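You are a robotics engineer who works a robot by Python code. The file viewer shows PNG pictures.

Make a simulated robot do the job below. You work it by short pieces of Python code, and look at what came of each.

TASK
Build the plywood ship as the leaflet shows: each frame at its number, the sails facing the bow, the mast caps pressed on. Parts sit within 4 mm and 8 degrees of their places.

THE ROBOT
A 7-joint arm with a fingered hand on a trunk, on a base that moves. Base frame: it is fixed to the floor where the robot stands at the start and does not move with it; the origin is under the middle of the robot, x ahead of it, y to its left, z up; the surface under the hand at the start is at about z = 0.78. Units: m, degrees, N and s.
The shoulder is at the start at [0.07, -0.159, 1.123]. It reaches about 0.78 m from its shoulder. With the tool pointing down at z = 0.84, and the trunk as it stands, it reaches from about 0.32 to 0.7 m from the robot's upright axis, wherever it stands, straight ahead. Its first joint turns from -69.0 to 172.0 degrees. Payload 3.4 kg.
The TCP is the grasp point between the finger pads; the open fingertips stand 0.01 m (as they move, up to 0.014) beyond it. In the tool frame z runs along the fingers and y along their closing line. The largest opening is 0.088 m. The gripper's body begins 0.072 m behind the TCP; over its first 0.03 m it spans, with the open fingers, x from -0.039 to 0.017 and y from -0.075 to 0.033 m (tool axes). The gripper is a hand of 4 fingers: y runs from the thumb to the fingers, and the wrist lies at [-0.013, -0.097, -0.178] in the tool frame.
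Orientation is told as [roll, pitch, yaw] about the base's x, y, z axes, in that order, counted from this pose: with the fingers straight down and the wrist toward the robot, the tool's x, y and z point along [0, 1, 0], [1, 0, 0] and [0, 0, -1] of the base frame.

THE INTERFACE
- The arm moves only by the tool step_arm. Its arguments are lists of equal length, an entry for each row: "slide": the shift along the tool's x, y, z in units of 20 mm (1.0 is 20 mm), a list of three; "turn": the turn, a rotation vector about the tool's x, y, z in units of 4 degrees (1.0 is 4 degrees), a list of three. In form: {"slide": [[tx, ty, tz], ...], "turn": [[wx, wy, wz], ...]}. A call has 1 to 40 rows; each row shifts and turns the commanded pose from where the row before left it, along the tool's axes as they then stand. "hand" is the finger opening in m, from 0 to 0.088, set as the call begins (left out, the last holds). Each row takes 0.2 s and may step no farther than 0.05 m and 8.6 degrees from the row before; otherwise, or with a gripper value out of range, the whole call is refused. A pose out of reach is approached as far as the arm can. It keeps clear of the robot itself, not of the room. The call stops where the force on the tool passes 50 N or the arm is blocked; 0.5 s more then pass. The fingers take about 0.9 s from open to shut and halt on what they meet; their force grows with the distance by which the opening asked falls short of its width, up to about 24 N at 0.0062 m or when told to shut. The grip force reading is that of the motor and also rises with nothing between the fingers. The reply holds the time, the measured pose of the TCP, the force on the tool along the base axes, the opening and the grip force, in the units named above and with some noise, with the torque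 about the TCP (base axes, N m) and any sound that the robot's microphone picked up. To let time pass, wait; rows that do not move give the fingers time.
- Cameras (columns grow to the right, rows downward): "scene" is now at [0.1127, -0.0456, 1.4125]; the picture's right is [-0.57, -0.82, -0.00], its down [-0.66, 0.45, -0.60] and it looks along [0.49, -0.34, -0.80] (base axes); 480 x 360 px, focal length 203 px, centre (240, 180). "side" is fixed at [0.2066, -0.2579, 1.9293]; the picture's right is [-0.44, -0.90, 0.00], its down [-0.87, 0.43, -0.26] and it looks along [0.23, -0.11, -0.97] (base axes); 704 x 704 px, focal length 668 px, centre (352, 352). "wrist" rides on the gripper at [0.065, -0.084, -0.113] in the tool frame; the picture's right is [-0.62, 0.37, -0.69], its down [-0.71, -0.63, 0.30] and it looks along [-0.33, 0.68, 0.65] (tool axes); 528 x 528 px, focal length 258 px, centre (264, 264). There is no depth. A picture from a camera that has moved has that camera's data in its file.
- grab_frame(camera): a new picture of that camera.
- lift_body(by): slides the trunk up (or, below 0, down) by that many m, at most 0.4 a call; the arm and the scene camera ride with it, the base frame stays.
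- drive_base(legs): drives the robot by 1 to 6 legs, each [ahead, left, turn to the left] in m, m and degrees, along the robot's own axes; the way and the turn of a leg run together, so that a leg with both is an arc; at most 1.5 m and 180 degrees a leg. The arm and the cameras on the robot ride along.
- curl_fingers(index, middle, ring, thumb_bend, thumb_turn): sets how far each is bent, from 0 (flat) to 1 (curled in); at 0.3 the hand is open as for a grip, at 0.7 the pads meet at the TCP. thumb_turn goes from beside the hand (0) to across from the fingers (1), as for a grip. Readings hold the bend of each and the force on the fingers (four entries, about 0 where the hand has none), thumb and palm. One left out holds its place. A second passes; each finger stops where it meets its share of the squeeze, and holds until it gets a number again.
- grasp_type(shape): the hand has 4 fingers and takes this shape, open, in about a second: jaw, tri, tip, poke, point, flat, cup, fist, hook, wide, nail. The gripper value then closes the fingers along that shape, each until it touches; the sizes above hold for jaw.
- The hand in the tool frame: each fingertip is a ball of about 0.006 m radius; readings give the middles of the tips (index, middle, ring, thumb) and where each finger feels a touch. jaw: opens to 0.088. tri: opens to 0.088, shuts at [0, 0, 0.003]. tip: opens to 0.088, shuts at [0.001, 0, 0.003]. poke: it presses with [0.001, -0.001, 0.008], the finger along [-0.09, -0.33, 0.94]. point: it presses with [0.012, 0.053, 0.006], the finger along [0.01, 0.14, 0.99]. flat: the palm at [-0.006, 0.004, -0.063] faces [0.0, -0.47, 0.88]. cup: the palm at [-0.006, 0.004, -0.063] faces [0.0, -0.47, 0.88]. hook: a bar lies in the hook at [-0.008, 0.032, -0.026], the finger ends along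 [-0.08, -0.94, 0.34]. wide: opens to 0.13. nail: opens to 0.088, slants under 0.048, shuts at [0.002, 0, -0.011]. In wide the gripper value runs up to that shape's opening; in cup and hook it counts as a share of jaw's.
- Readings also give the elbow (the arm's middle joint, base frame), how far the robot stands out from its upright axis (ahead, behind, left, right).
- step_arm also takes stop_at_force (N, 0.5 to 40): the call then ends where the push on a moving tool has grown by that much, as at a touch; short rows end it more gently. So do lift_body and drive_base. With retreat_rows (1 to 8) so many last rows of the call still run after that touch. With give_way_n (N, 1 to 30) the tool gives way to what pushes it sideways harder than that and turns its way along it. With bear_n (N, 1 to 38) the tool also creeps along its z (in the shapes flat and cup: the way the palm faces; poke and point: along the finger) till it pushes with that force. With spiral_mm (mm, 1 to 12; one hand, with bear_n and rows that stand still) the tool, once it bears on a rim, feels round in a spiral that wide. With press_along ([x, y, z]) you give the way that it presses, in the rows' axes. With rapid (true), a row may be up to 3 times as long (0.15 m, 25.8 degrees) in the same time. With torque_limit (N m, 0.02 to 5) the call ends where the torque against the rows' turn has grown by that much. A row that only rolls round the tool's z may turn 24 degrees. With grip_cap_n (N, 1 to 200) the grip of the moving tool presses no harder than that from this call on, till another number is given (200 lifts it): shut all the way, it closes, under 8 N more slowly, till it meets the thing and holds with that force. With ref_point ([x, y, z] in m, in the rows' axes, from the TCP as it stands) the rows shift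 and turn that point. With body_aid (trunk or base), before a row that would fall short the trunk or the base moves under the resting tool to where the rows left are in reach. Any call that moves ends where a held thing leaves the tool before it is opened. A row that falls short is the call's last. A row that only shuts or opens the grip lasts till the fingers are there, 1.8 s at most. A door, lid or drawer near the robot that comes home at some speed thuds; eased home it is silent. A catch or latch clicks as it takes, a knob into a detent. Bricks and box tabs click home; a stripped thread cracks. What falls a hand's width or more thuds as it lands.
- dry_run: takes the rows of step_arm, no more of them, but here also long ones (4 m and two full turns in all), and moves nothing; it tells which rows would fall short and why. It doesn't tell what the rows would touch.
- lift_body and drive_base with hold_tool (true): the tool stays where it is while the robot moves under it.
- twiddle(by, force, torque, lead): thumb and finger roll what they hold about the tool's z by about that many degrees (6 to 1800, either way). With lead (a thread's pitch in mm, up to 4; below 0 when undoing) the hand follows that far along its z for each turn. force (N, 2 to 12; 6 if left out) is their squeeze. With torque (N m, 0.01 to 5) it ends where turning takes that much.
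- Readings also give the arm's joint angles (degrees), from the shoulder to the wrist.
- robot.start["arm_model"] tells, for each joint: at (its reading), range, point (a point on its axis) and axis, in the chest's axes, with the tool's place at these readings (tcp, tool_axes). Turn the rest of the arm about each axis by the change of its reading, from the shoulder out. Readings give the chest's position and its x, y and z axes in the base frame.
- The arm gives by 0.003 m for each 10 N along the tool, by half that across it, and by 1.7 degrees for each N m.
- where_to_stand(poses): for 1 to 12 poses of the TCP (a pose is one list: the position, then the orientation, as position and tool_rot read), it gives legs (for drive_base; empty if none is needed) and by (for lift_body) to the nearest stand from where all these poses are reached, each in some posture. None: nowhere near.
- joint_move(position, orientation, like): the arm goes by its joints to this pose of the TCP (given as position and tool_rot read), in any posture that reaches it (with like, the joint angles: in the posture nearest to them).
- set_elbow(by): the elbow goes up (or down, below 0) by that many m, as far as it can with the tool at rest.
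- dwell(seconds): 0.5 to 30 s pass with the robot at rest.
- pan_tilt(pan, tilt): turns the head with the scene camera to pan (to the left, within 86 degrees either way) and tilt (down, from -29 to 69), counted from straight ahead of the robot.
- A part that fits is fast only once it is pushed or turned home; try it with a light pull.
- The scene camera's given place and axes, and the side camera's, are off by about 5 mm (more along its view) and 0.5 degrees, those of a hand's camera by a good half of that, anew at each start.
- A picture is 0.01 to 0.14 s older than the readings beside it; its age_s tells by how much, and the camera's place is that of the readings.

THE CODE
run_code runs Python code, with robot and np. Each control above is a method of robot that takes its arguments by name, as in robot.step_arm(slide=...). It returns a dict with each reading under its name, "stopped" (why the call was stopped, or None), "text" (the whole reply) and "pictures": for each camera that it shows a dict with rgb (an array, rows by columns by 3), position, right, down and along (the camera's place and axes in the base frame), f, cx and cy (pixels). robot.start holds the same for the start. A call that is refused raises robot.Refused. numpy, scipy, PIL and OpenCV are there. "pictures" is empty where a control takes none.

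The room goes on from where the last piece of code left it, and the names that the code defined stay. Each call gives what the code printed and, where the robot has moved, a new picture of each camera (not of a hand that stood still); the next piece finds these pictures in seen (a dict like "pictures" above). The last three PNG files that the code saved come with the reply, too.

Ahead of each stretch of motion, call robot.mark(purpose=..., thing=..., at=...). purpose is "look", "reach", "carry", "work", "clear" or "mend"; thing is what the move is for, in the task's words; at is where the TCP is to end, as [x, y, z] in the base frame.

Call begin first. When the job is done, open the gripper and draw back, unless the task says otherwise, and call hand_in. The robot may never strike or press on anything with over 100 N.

Request:
begin()

```text
The code runs in /workdir/runs/start0.
t: 0.0
position: [0.3265, -0.5188, 1.1294]
tool_rot: [0.2, 0.0, 0.0]
contact_force: [0.0, 0.1, -0.1]
moment: [0.0, 0.02, -0.03]
gripper_width: 0.0875
grasp_force: 0.1
shape: jaw
bend: [0.3, 0.3, 0.3, 0.3, 0.97]
finger forces: [0.0, 0.0, 0.0, 0.0, 0.1, 0.1]
fingertips: [[0.005, 0.0489, 0.002], [-0.0091, 0.05, 0.0042], [-0.0229, 0.0502, -0.0002], [-0.0007, -0.0502, 0.0006]]
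joint angles: [169.6, 16.4, -67.2, 90.1, 42.9, -62.4, -85.5]
elbow: [0.1307, -0.2632, 1.378]
trunk travel left (down, up): [-0.746, 0.094]
robot x, y, heading: [-0.0012, 0.0019, 0.1]
stands out: [0.391, 0.225, 0.224, 0.572]
chest position: [0.0006, -0.0021, 1.1222]
chest axes: [[1.0, 0.0, 0.0], [0.0, 1.0, 0.0017], [0.0, -0.0017, 1.0]]
head pan, tilt: [-34.5, 53.1]
at 0 s; pictures: scene, wrist, side
```

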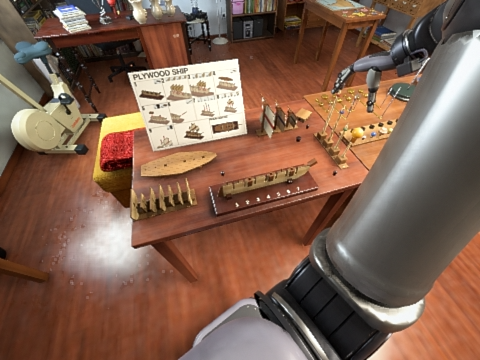

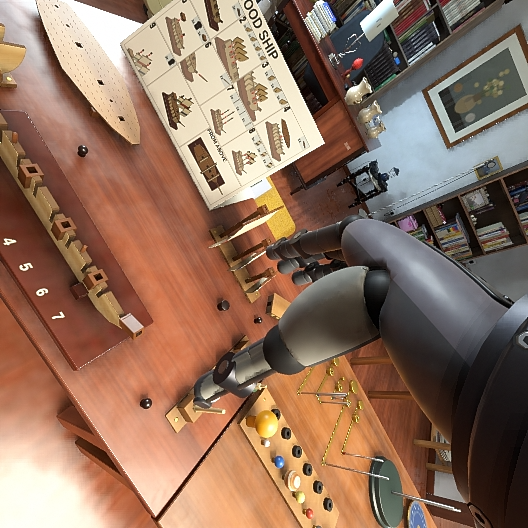

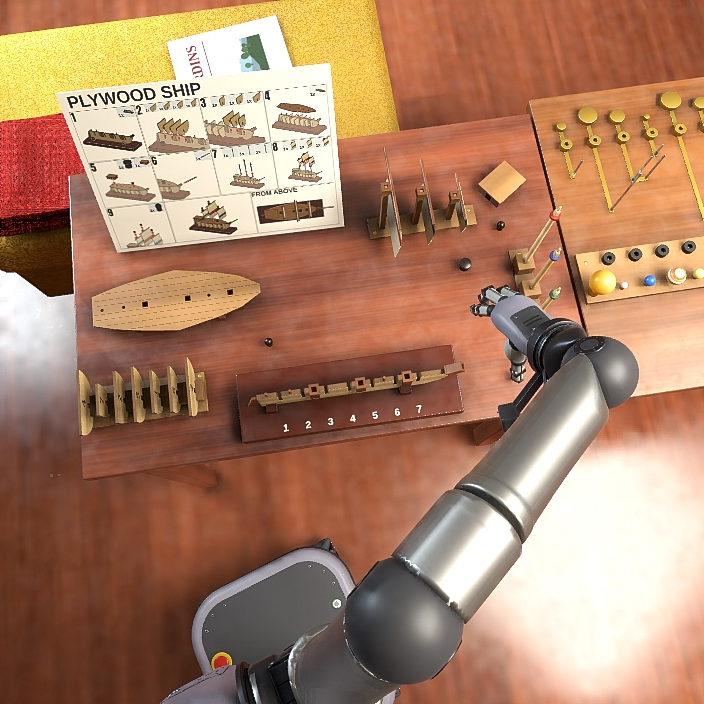

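```python
from PIL import Image
import cv2, os, json
print(robot.start.keys())
for k,v in robot.start['pictures'].items():
    print(k, {a:(b if a!='rgb' else b.shape) for a,b in v.items()})
print(robot.start['arm_model'])
def crop(pic, box, s, name):
    rgb = pic['rgb'] if isinstance(pic,dict) else pic
    im=Image.fromarray(np.asarray(rgb).astype(np.uint8)).crop(box)
    im=im.resize((int(im.width*s),int(im.height*s)),Image.LANCZOS)
    im.save(name); return im
P0=robot.start['pictures']
crop(P0['side'],(50,55,360,260),5,'a.png')
crop(P0['wrist'],(110,0,340,220),5,'b.png')
crop(P0['side'],(60,250,490,470),3.5,'c.png')
```

```text
dict_keys(['stopped', 'text', 't', 'position', 'tool_rot', 'contact_force', 'moment', 'gripper_width', 'grasp_force', 'shape', 'bend', 'finger forces', 'fingertips', 'joint angles', 'elbow', 'trunk travel left (down, up)', 'robot x, y, heading', 'stands out', 'chest position', 'chest axes', 'head pan, tilt', 'pictures', 'arm_model'])
scene {'position': array([ 0.1127, -0.0456,  1.4125]), 'right': array([-0.5669, -0.8238, -0.0014]), 'down': array([-0.6587,  0.4543, -0.5998]), 'along': array([ 0.4948, -0.3391, -0.8001]), 'f': 202.7, 'cx': 240.0, 'cy': 180.0, 'age_s': 0.034, 'rgb': (360, 480, 3)}
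wrist {'position': array([ 0.2434, -0.4538,  1.2443]), 'right': array([ 0.3701, -0.6202,  0.6917]), 'down': array([-0.6306, -0.7144, -0.3032]), 'along': array([ 0.6822, -0.324 , -0.6555]), 'f': 258.5, 'cx': 264.0, 'cy': 264.0, 'age_s': 0.041, 'rgb': (528, 528, 3)}
side {'position': array([ 0.2066, -0.2579,  1.9293]), 'right': array([-0.4425, -0.8968,  0.    ]), 'down': array([-0.8668,  0.4277, -0.2565]), 'along': array([ 0.23  , -0.1135, -0.9665]), 'f': 668.4, 'cx': 352.0, 'cy': 352.0, 'age_s': 0.05, 'rgb': (704, 704, 3)}
{'at': [169.64, 16.41, -67.24, 90.09, 42.89, -62.44, -85.51], 'range': [[-66.0, 170.0], [-23.0, 147.0], [-147.0, 147.0], [2.0, 144.0], [-164.0, 164.0], [-115.0, 115.0], [-172.0, 172.0]], 'point': [[0.07, -0.0902, 0.0004], [0.07, -0.1569, 0.0005], [0.0845, -0.1805, 0.0798], [0.1278, -0.2608, 0.2553], [0.164, -0.3516, 0.2518], [0.2302, -0.5274, 0.1871], [0.2633, -0.5275, 0.1431]], 'axis': [[0.0, -1.0, 0.0017], [0.9837, -0.0003, -0.1799], [0.1725, -0.2809, 0.9441], [0.9268, 0.371, -0.059], [0.3334, -0.8847, -0.3258], [-0.7968, -0.0797, -0.599], [0.601, -0.0021, -0.7992]], 'slides': [False, False, False, False, False, False, False], 'tcp': [0.3269, -0.5153, 0.0091], 'tool_axes': [[0.0001, 1.0, -0.0025], [1.0, -0.0001, -0.001], [-0.001, -0.0025, -1.0]]}
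at 0 s; pictures: a.png, b.png, c.png
```

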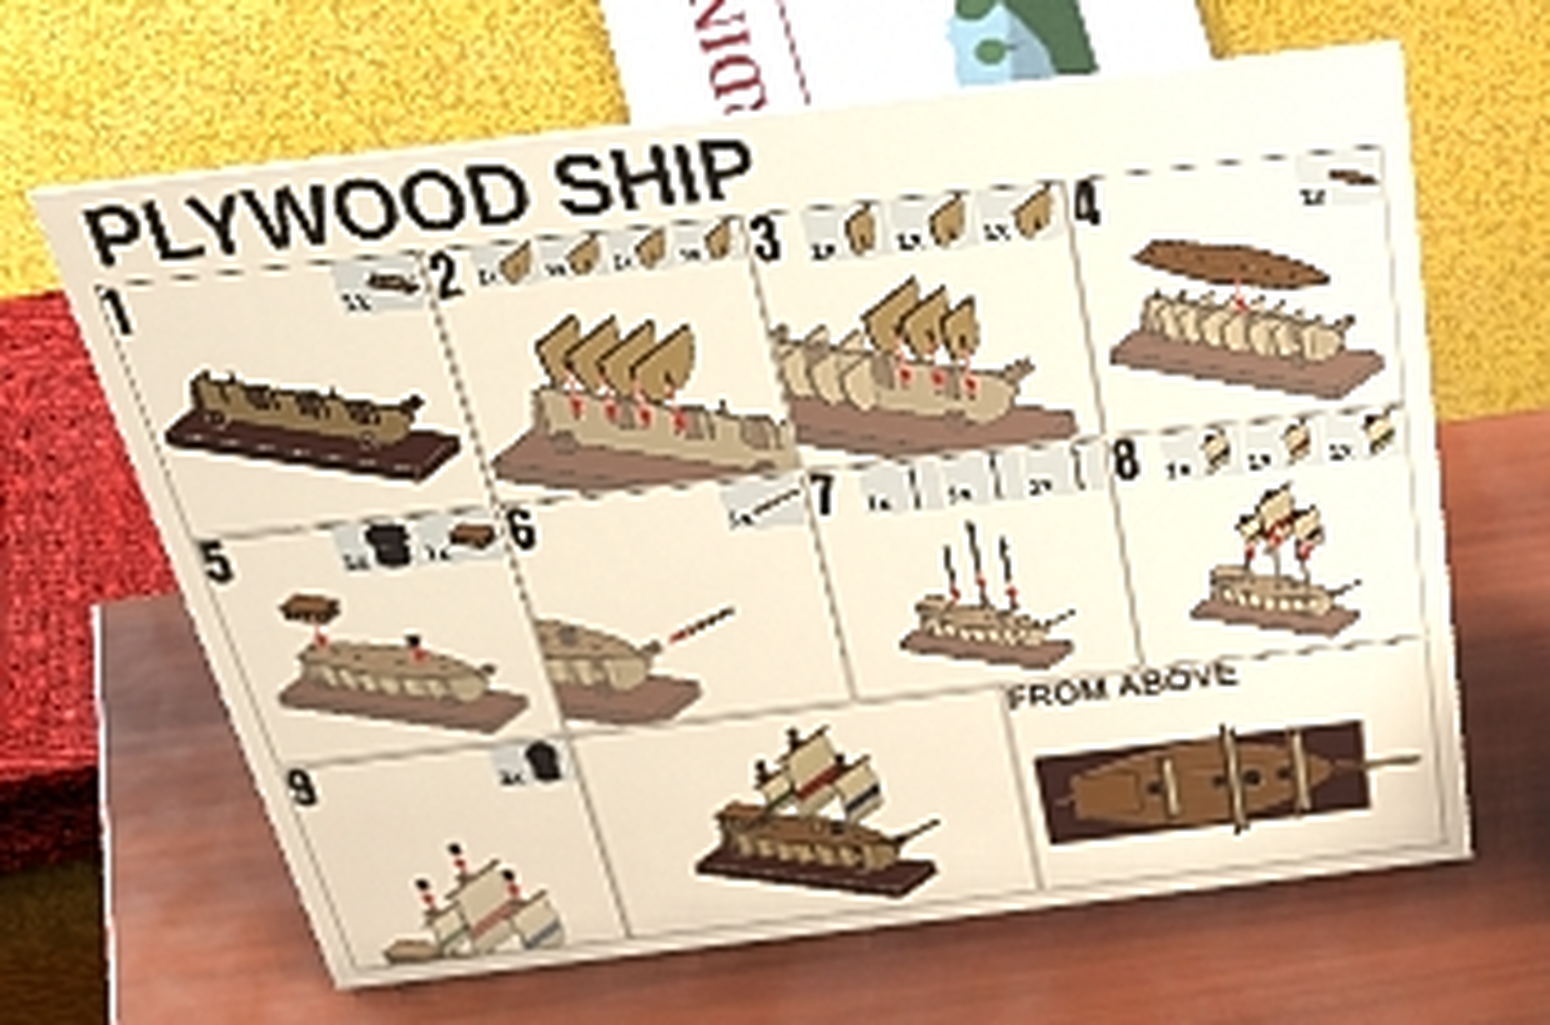

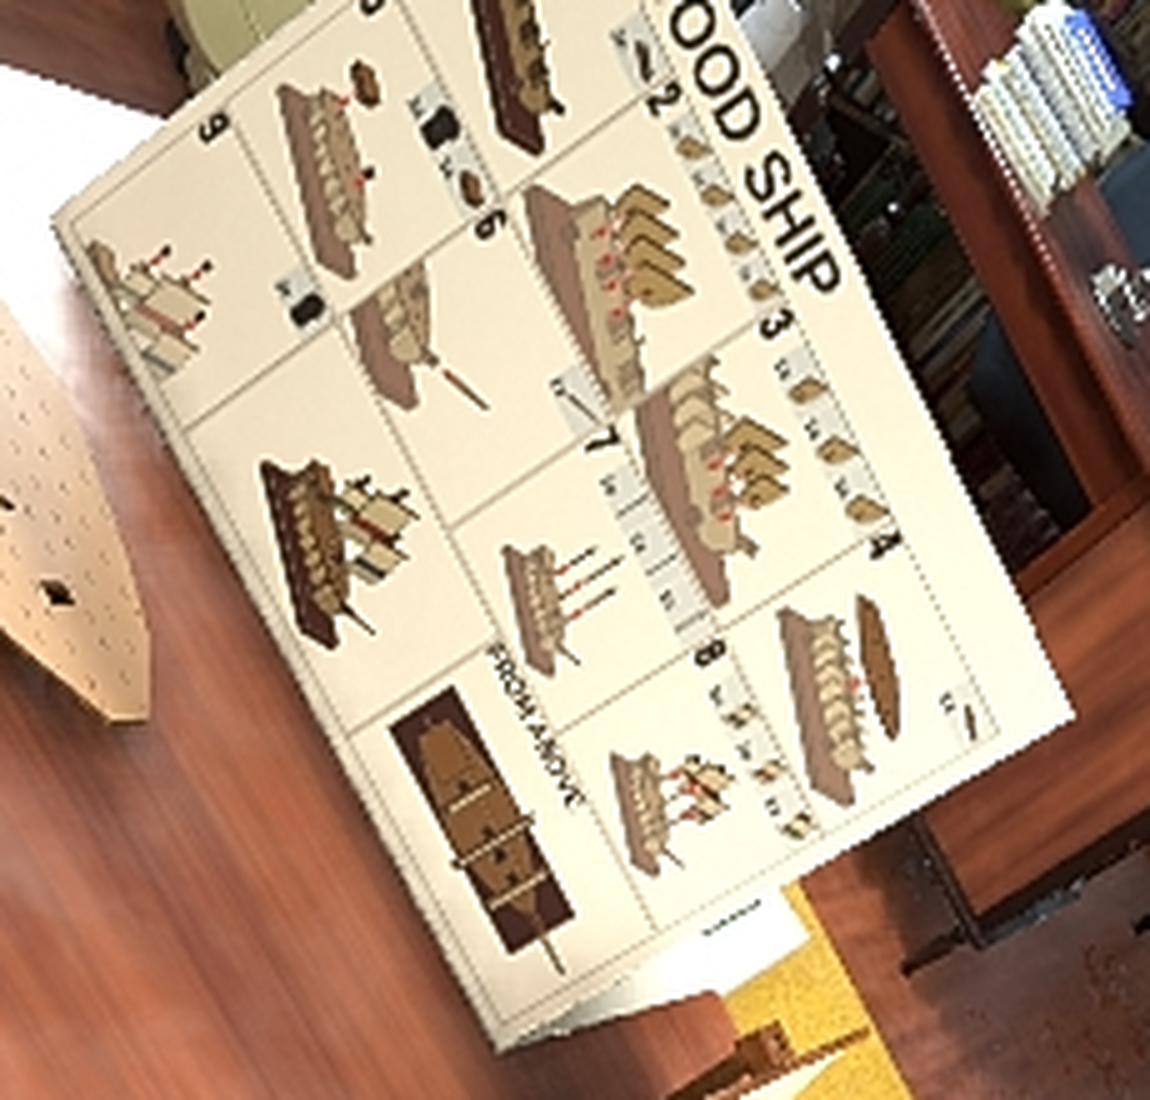

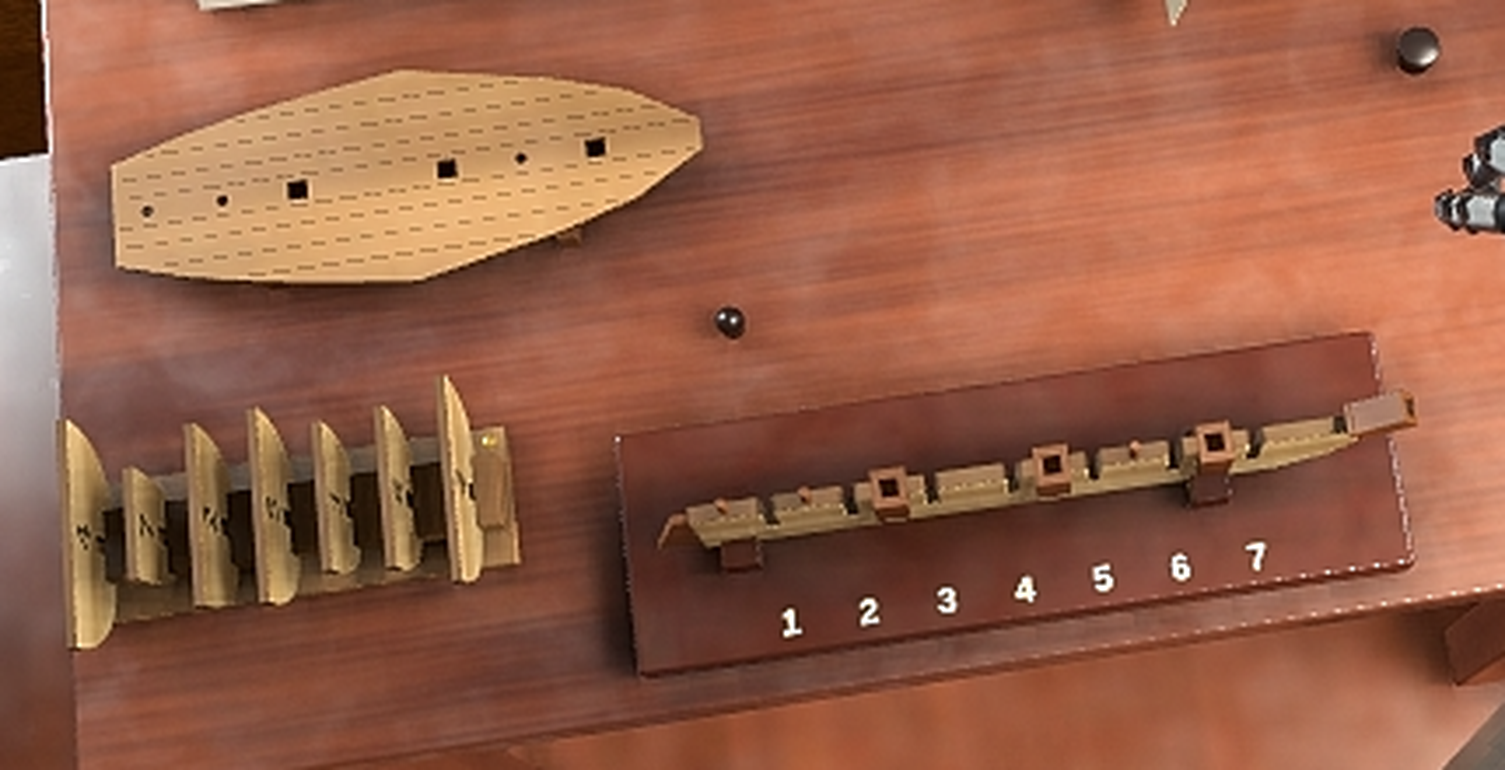

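```python
import time
def grab(cam,n=1):
    ps=[]
    for i in range(n):
        r=robot.grab_frame(camera=cam)
        ps.append(r['pictures'][cam])
    p=dict(ps[-1]); p['rgb']=np.mean([q['rgb'].astype(np.float32) for q in ps],0).round().astype(np.uint8)
    return p
t=time.time()
r=robot.grab_frame(camera='side'); print(r.keys(), r['text'])
S0=grab('side',8); W0=grab('wrist',6); C0=grab('scene',6)
print(time.time()-t)
crop(S0,(350,130,600,400),5,'a.png')
crop(W0,(130,190,330,450),5,'b.png')
crop(C0,(110,50,380,260),5,'c.png')
```

```text
dict_keys(['stopped', 'text', 'taken', 'pictures']) taken
14.133279800415039
at 0 s; pictures: a.png, b.png, c.png
```

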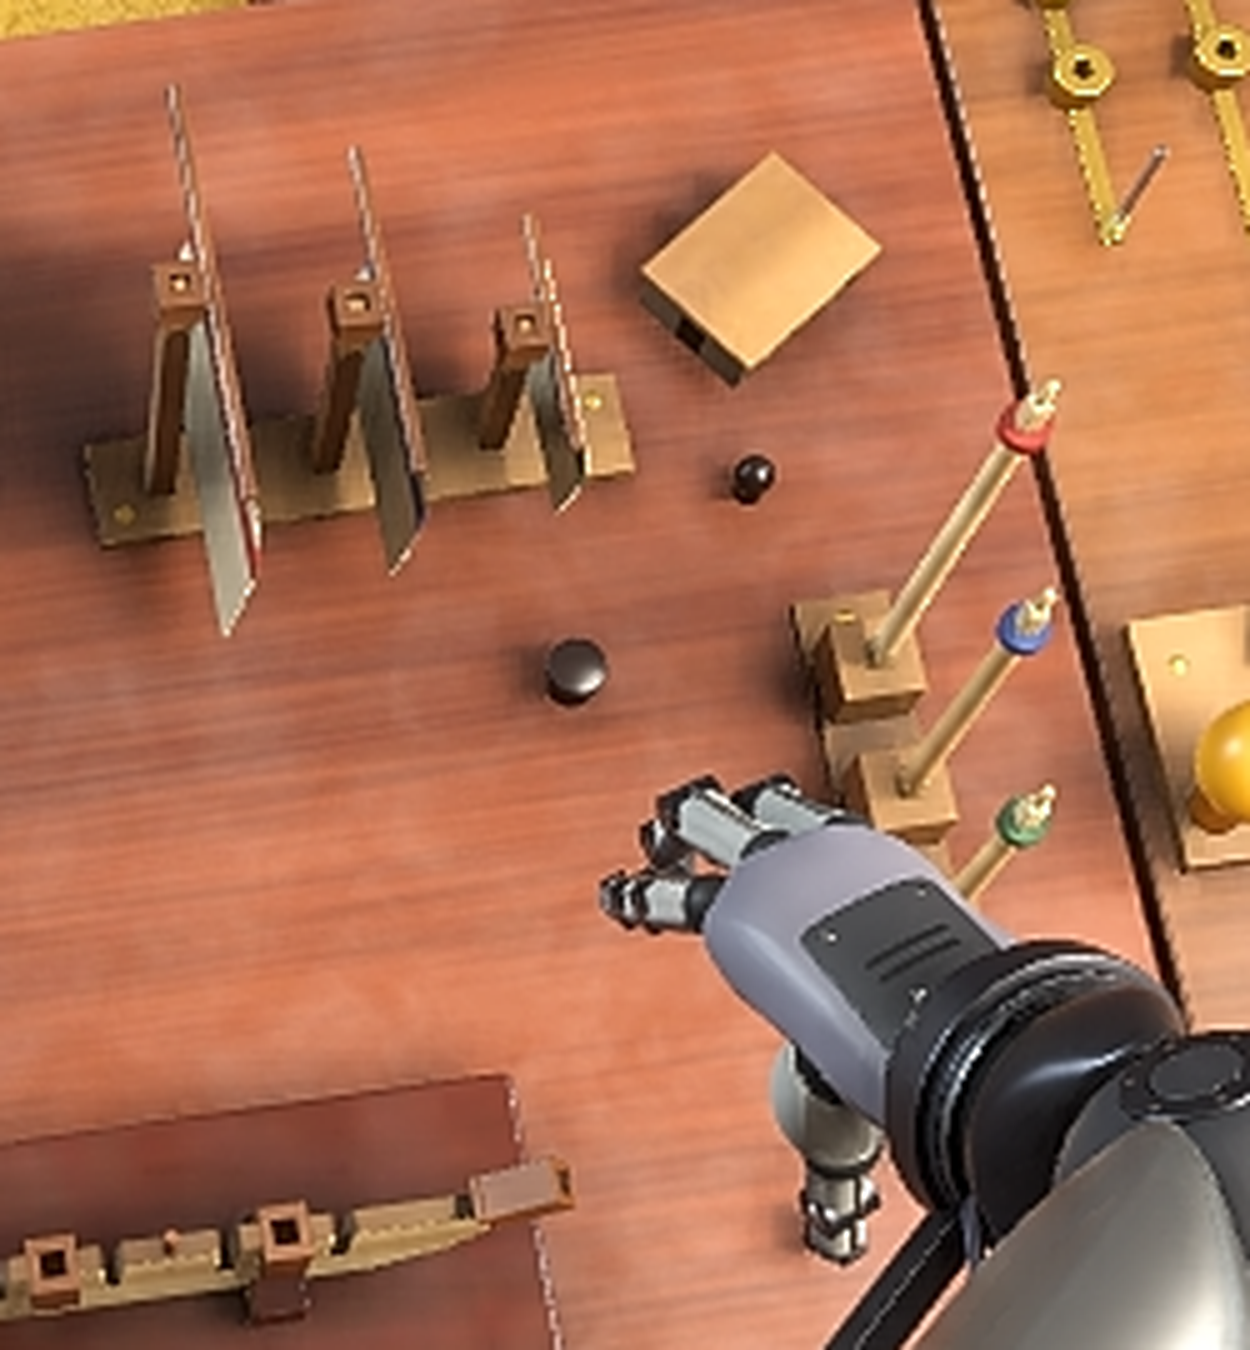

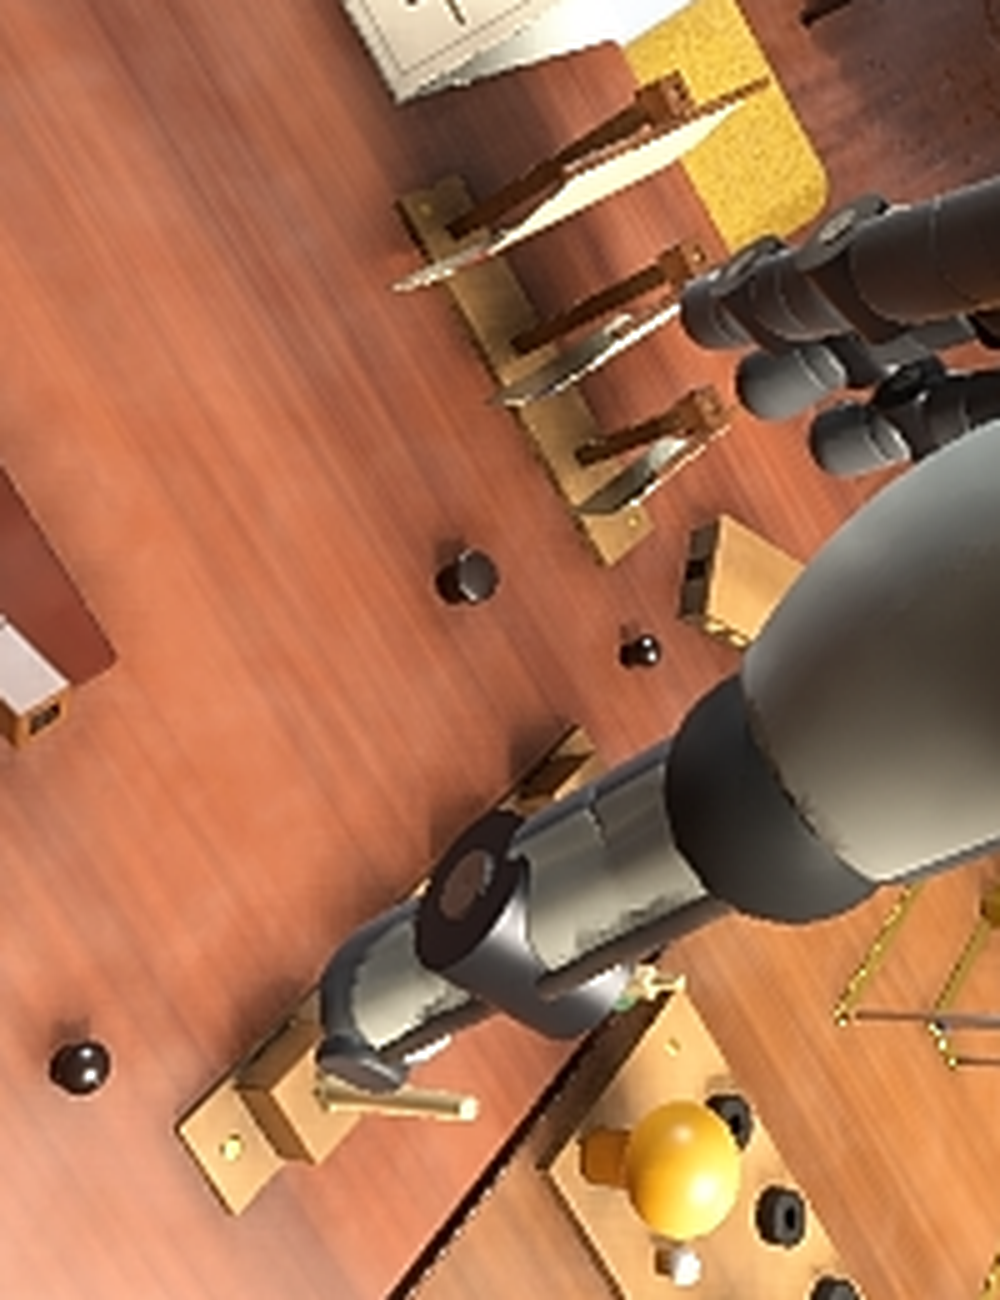

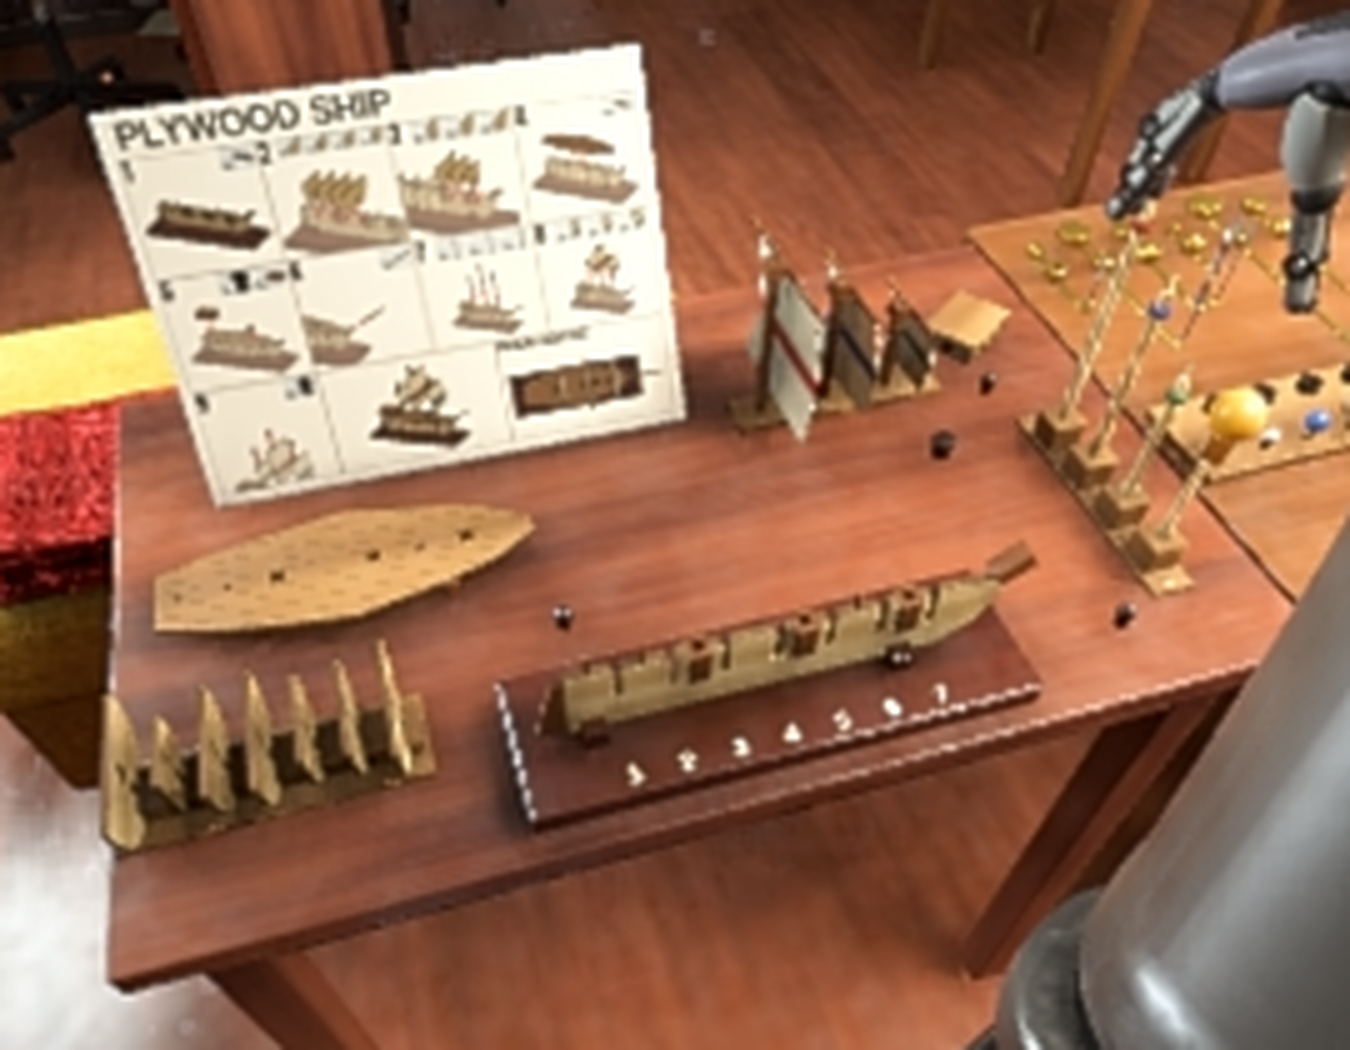

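```python
from PIL import ImageDraw
def crop(pic, box, s, name=None, grid=None, pts=None, segs=None, gamma=1.0, rot=0):
    rgb = pic['rgb'] if isinstance(pic,dict) else pic
    rgb=np.asarray(rgb).astype(np.uint8)
    if gamma!=1: rgb=(255*(rgb/255.)**gamma).astype(np.uint8)
    im=Image.fromarray(rgb).crop(box)
    im=im.resize((int(im.width*s),int(im.height*s)),Image.BICUBIC)
    d=ImageDraw.Draw(im)
    if grid:
        for x in range((box[0]//grid+1)*grid, box[2], grid):
            X=(x-box[0])*s; d.line([(X,0),(X,8)],fill=(0,255,255)); d.text((X+2,8),str(x),fill=(0,255,255))
            for y in range((box[1]//grid+1)*grid, box[3], grid):
                Y=(y-box[1])*s; d.point([(X,Y),(X+1,Y),(X,Y+1),(X-1,Y),(X,Y-1)],fill=(0,255,255))
        for y in range((box[1]//grid+1)*grid, box[3], grid):
            Y=(y-box[1])*s; d.line([(0,Y),(8,Y)],fill=(0,255,255)); d.text((10,Y-5),str(y),fill=(0,255,255))
    if pts is not None:
        for p in pts:
            X=(p[0]-box[0])*s;Y=(p[1]-box[1])*s
            d.line([(X-5,Y),(X+5,Y)],fill=(0,255,0)); d.line([(X,Y-5),(X,Y+5)],fill=(0,255,0))
    if segs is not None:
        for sg in segs:
            d.line([((p[0]-box[0])*s,(p[1]-box[1])*s) for p in sg],fill=(0,255,0))
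    if rot: im=im.rotate(rot,expand=True)
    if name: im.save(name)
    return im
crop(S0,(70,350,220,445),10,'a.png',grid=10)
crop(S0,(230,335,360,450),11,'b.png',grid=10)
crop(S0,(345,335,475,450),11,'c.png',grid=10)
```

```text
at 0 s; pictures: a.png, b.png, c.png
```

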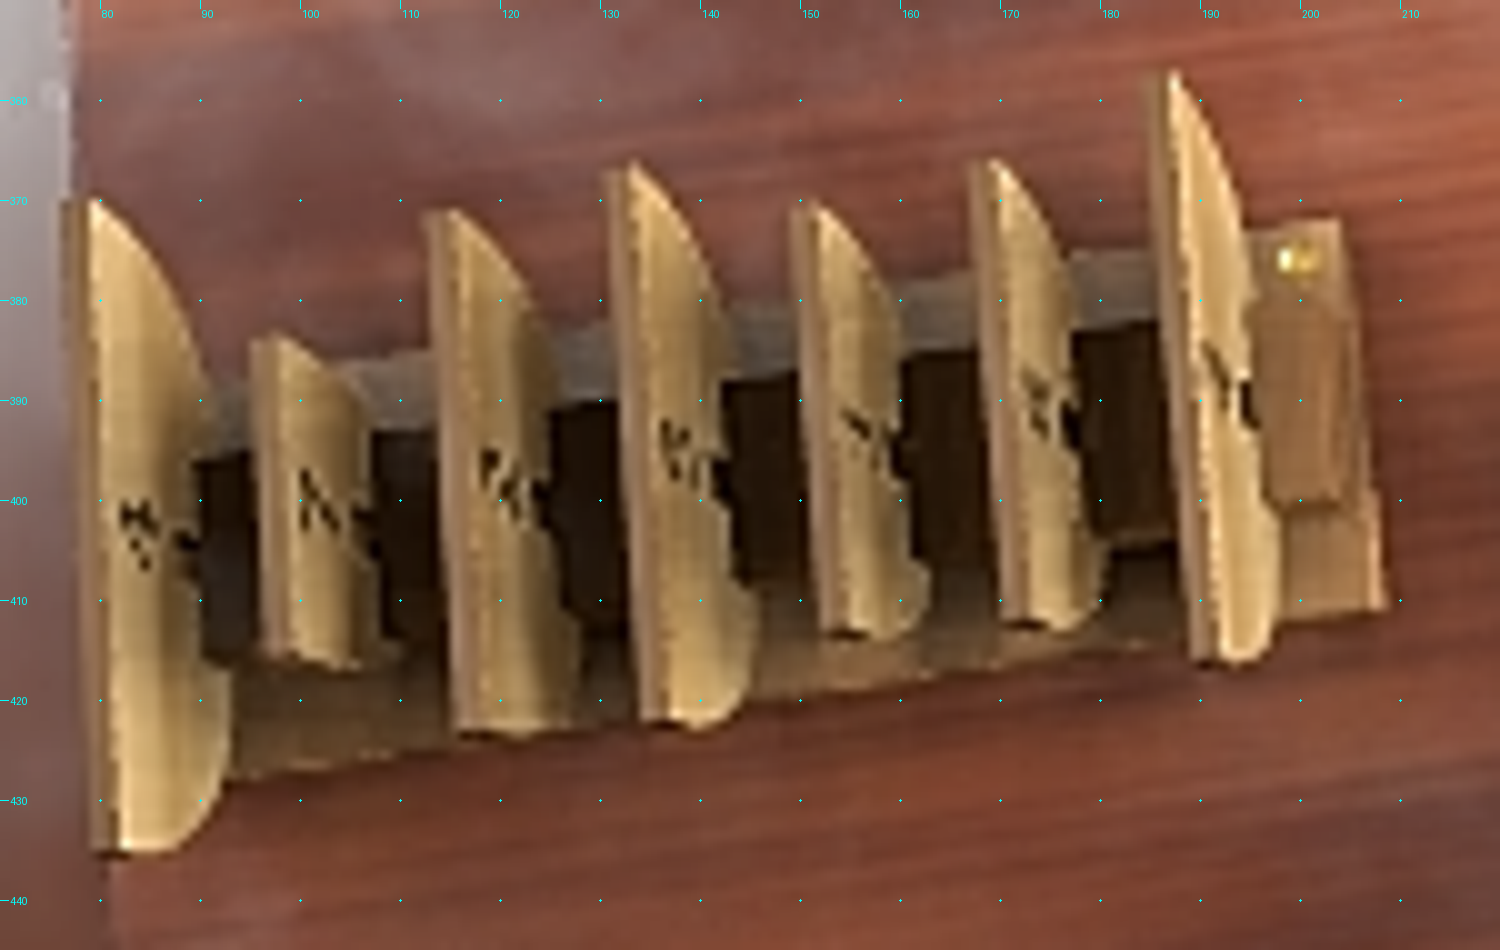

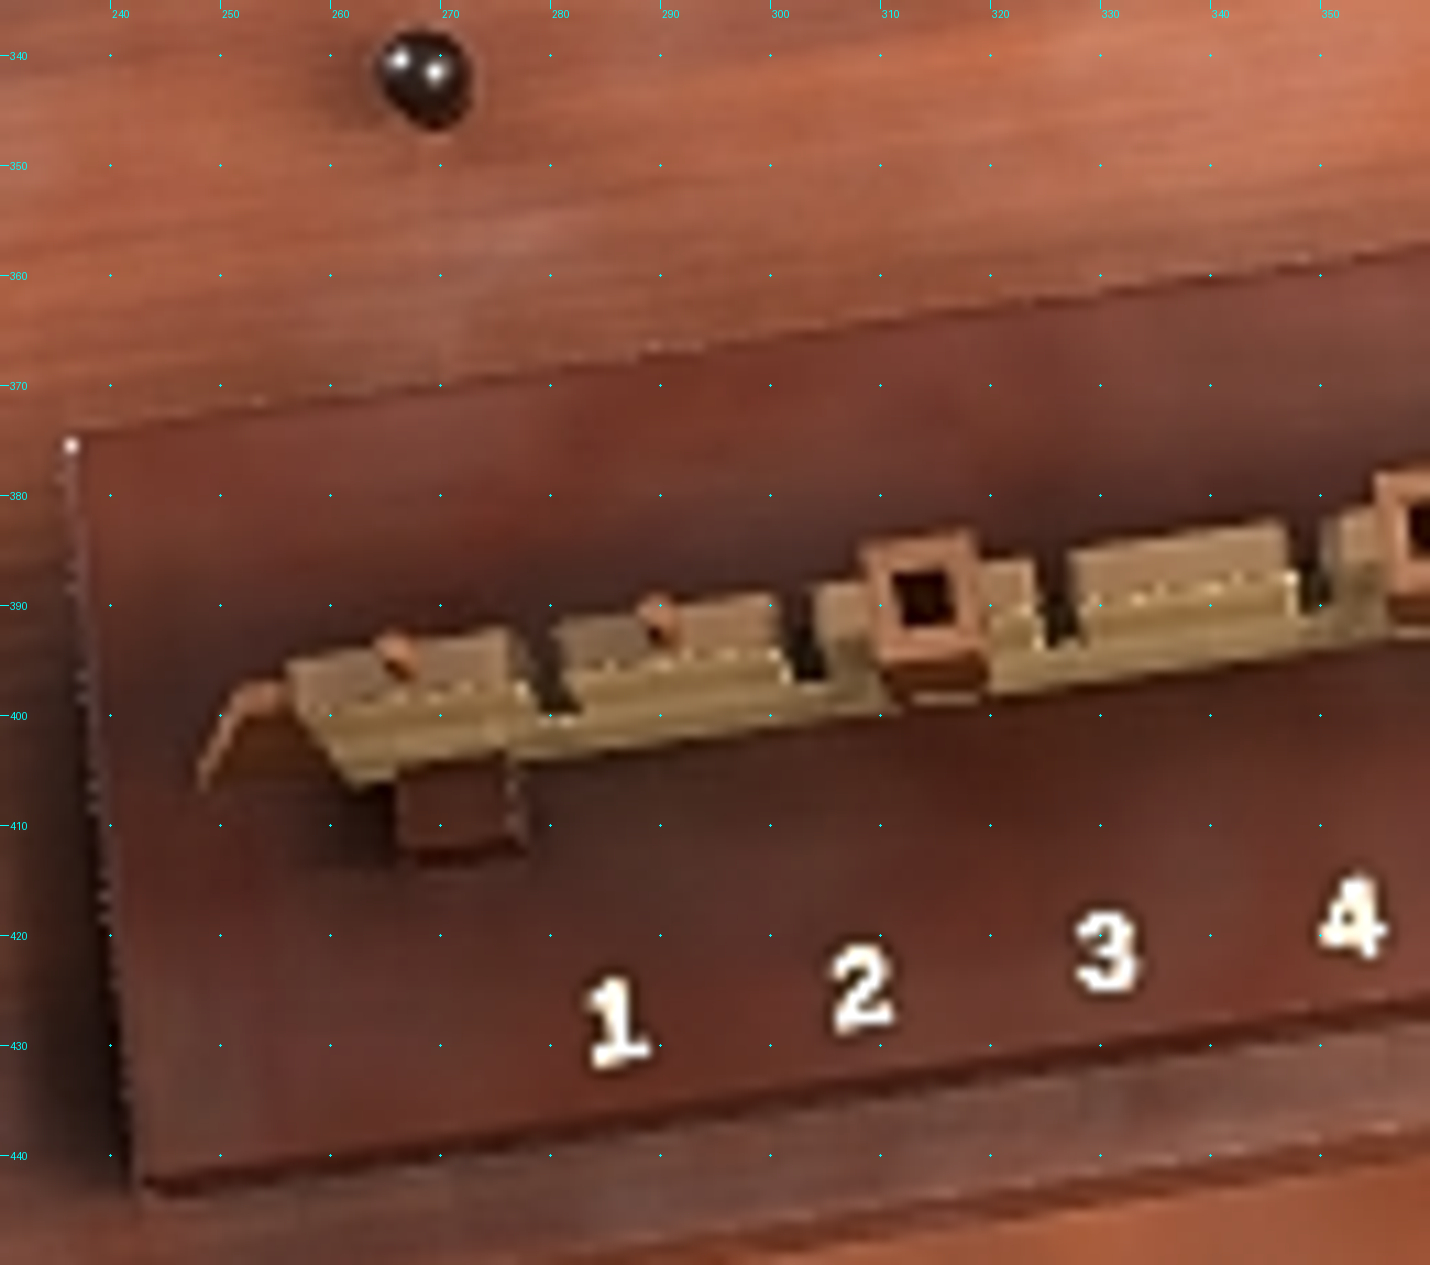

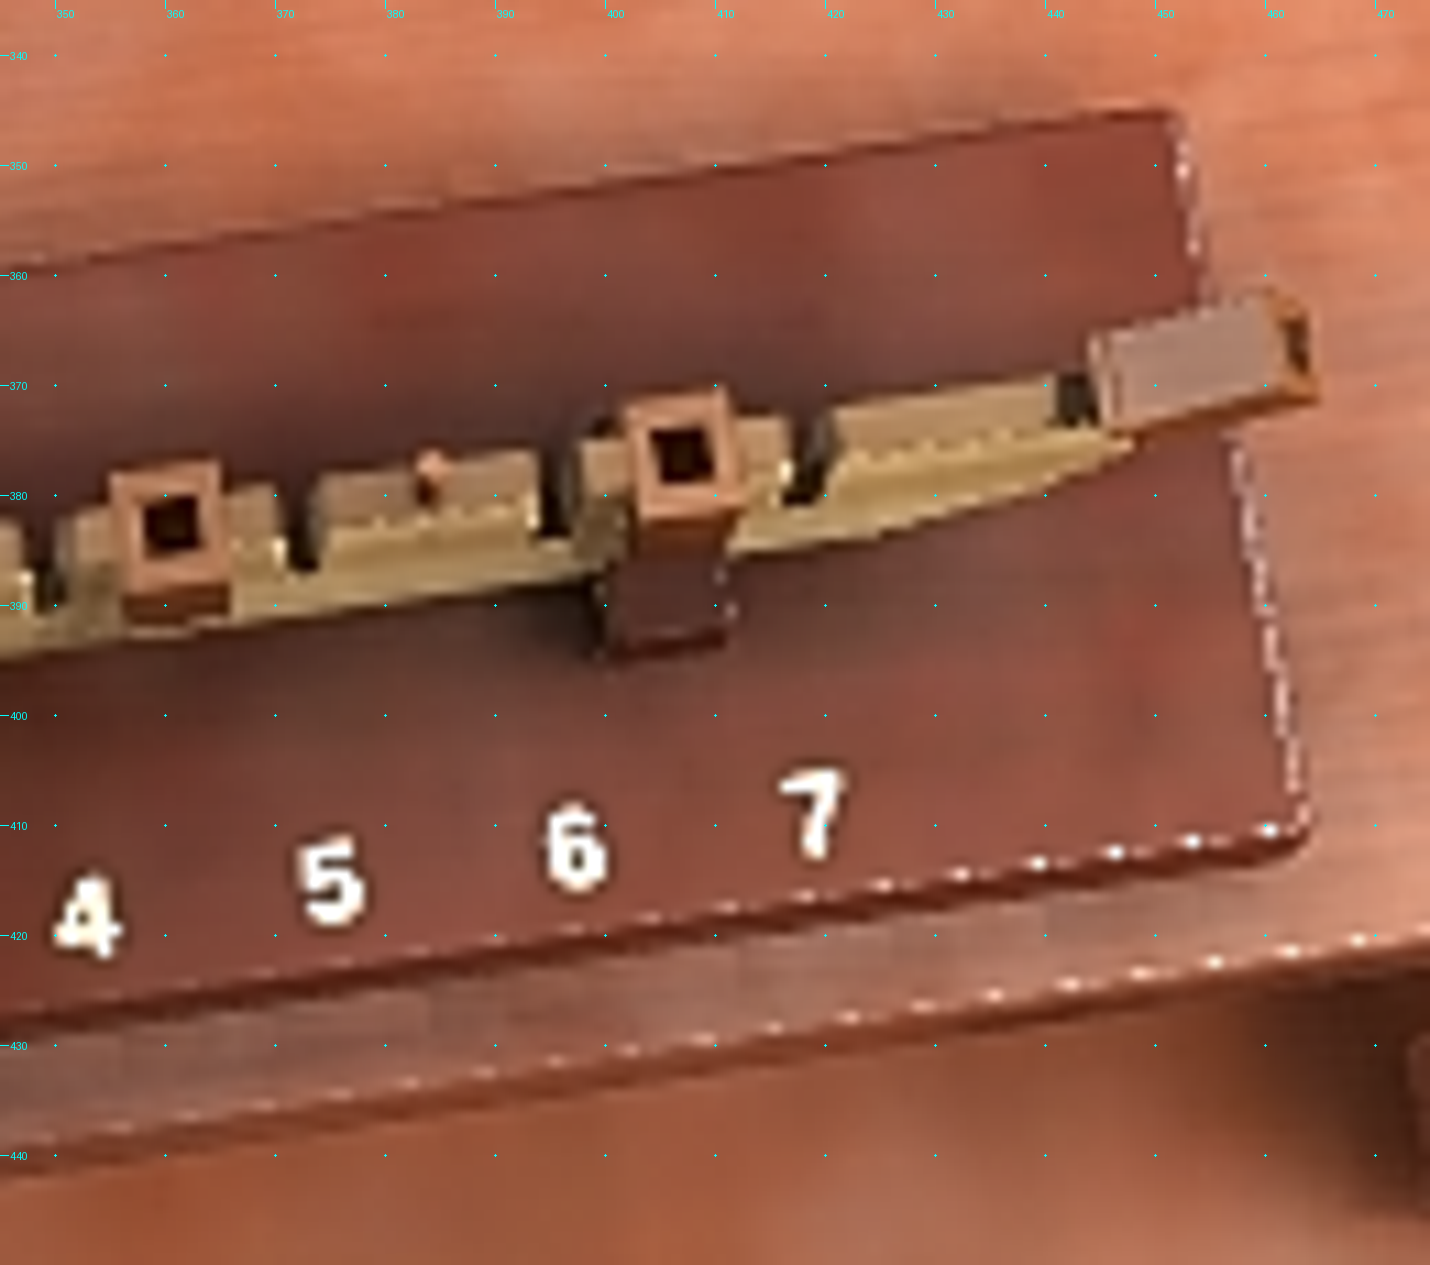

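```python
crop(C0,(200,145,330,225),11,'a.png',grid=10)
crop(W0,(0,90,110,260),9,'b.png',grid=10)
crop(W0,(20,220,170,380),9,'c.png',grid=10)
```

```text
at 0 s; pictures: a.png, b.png, c.png
```

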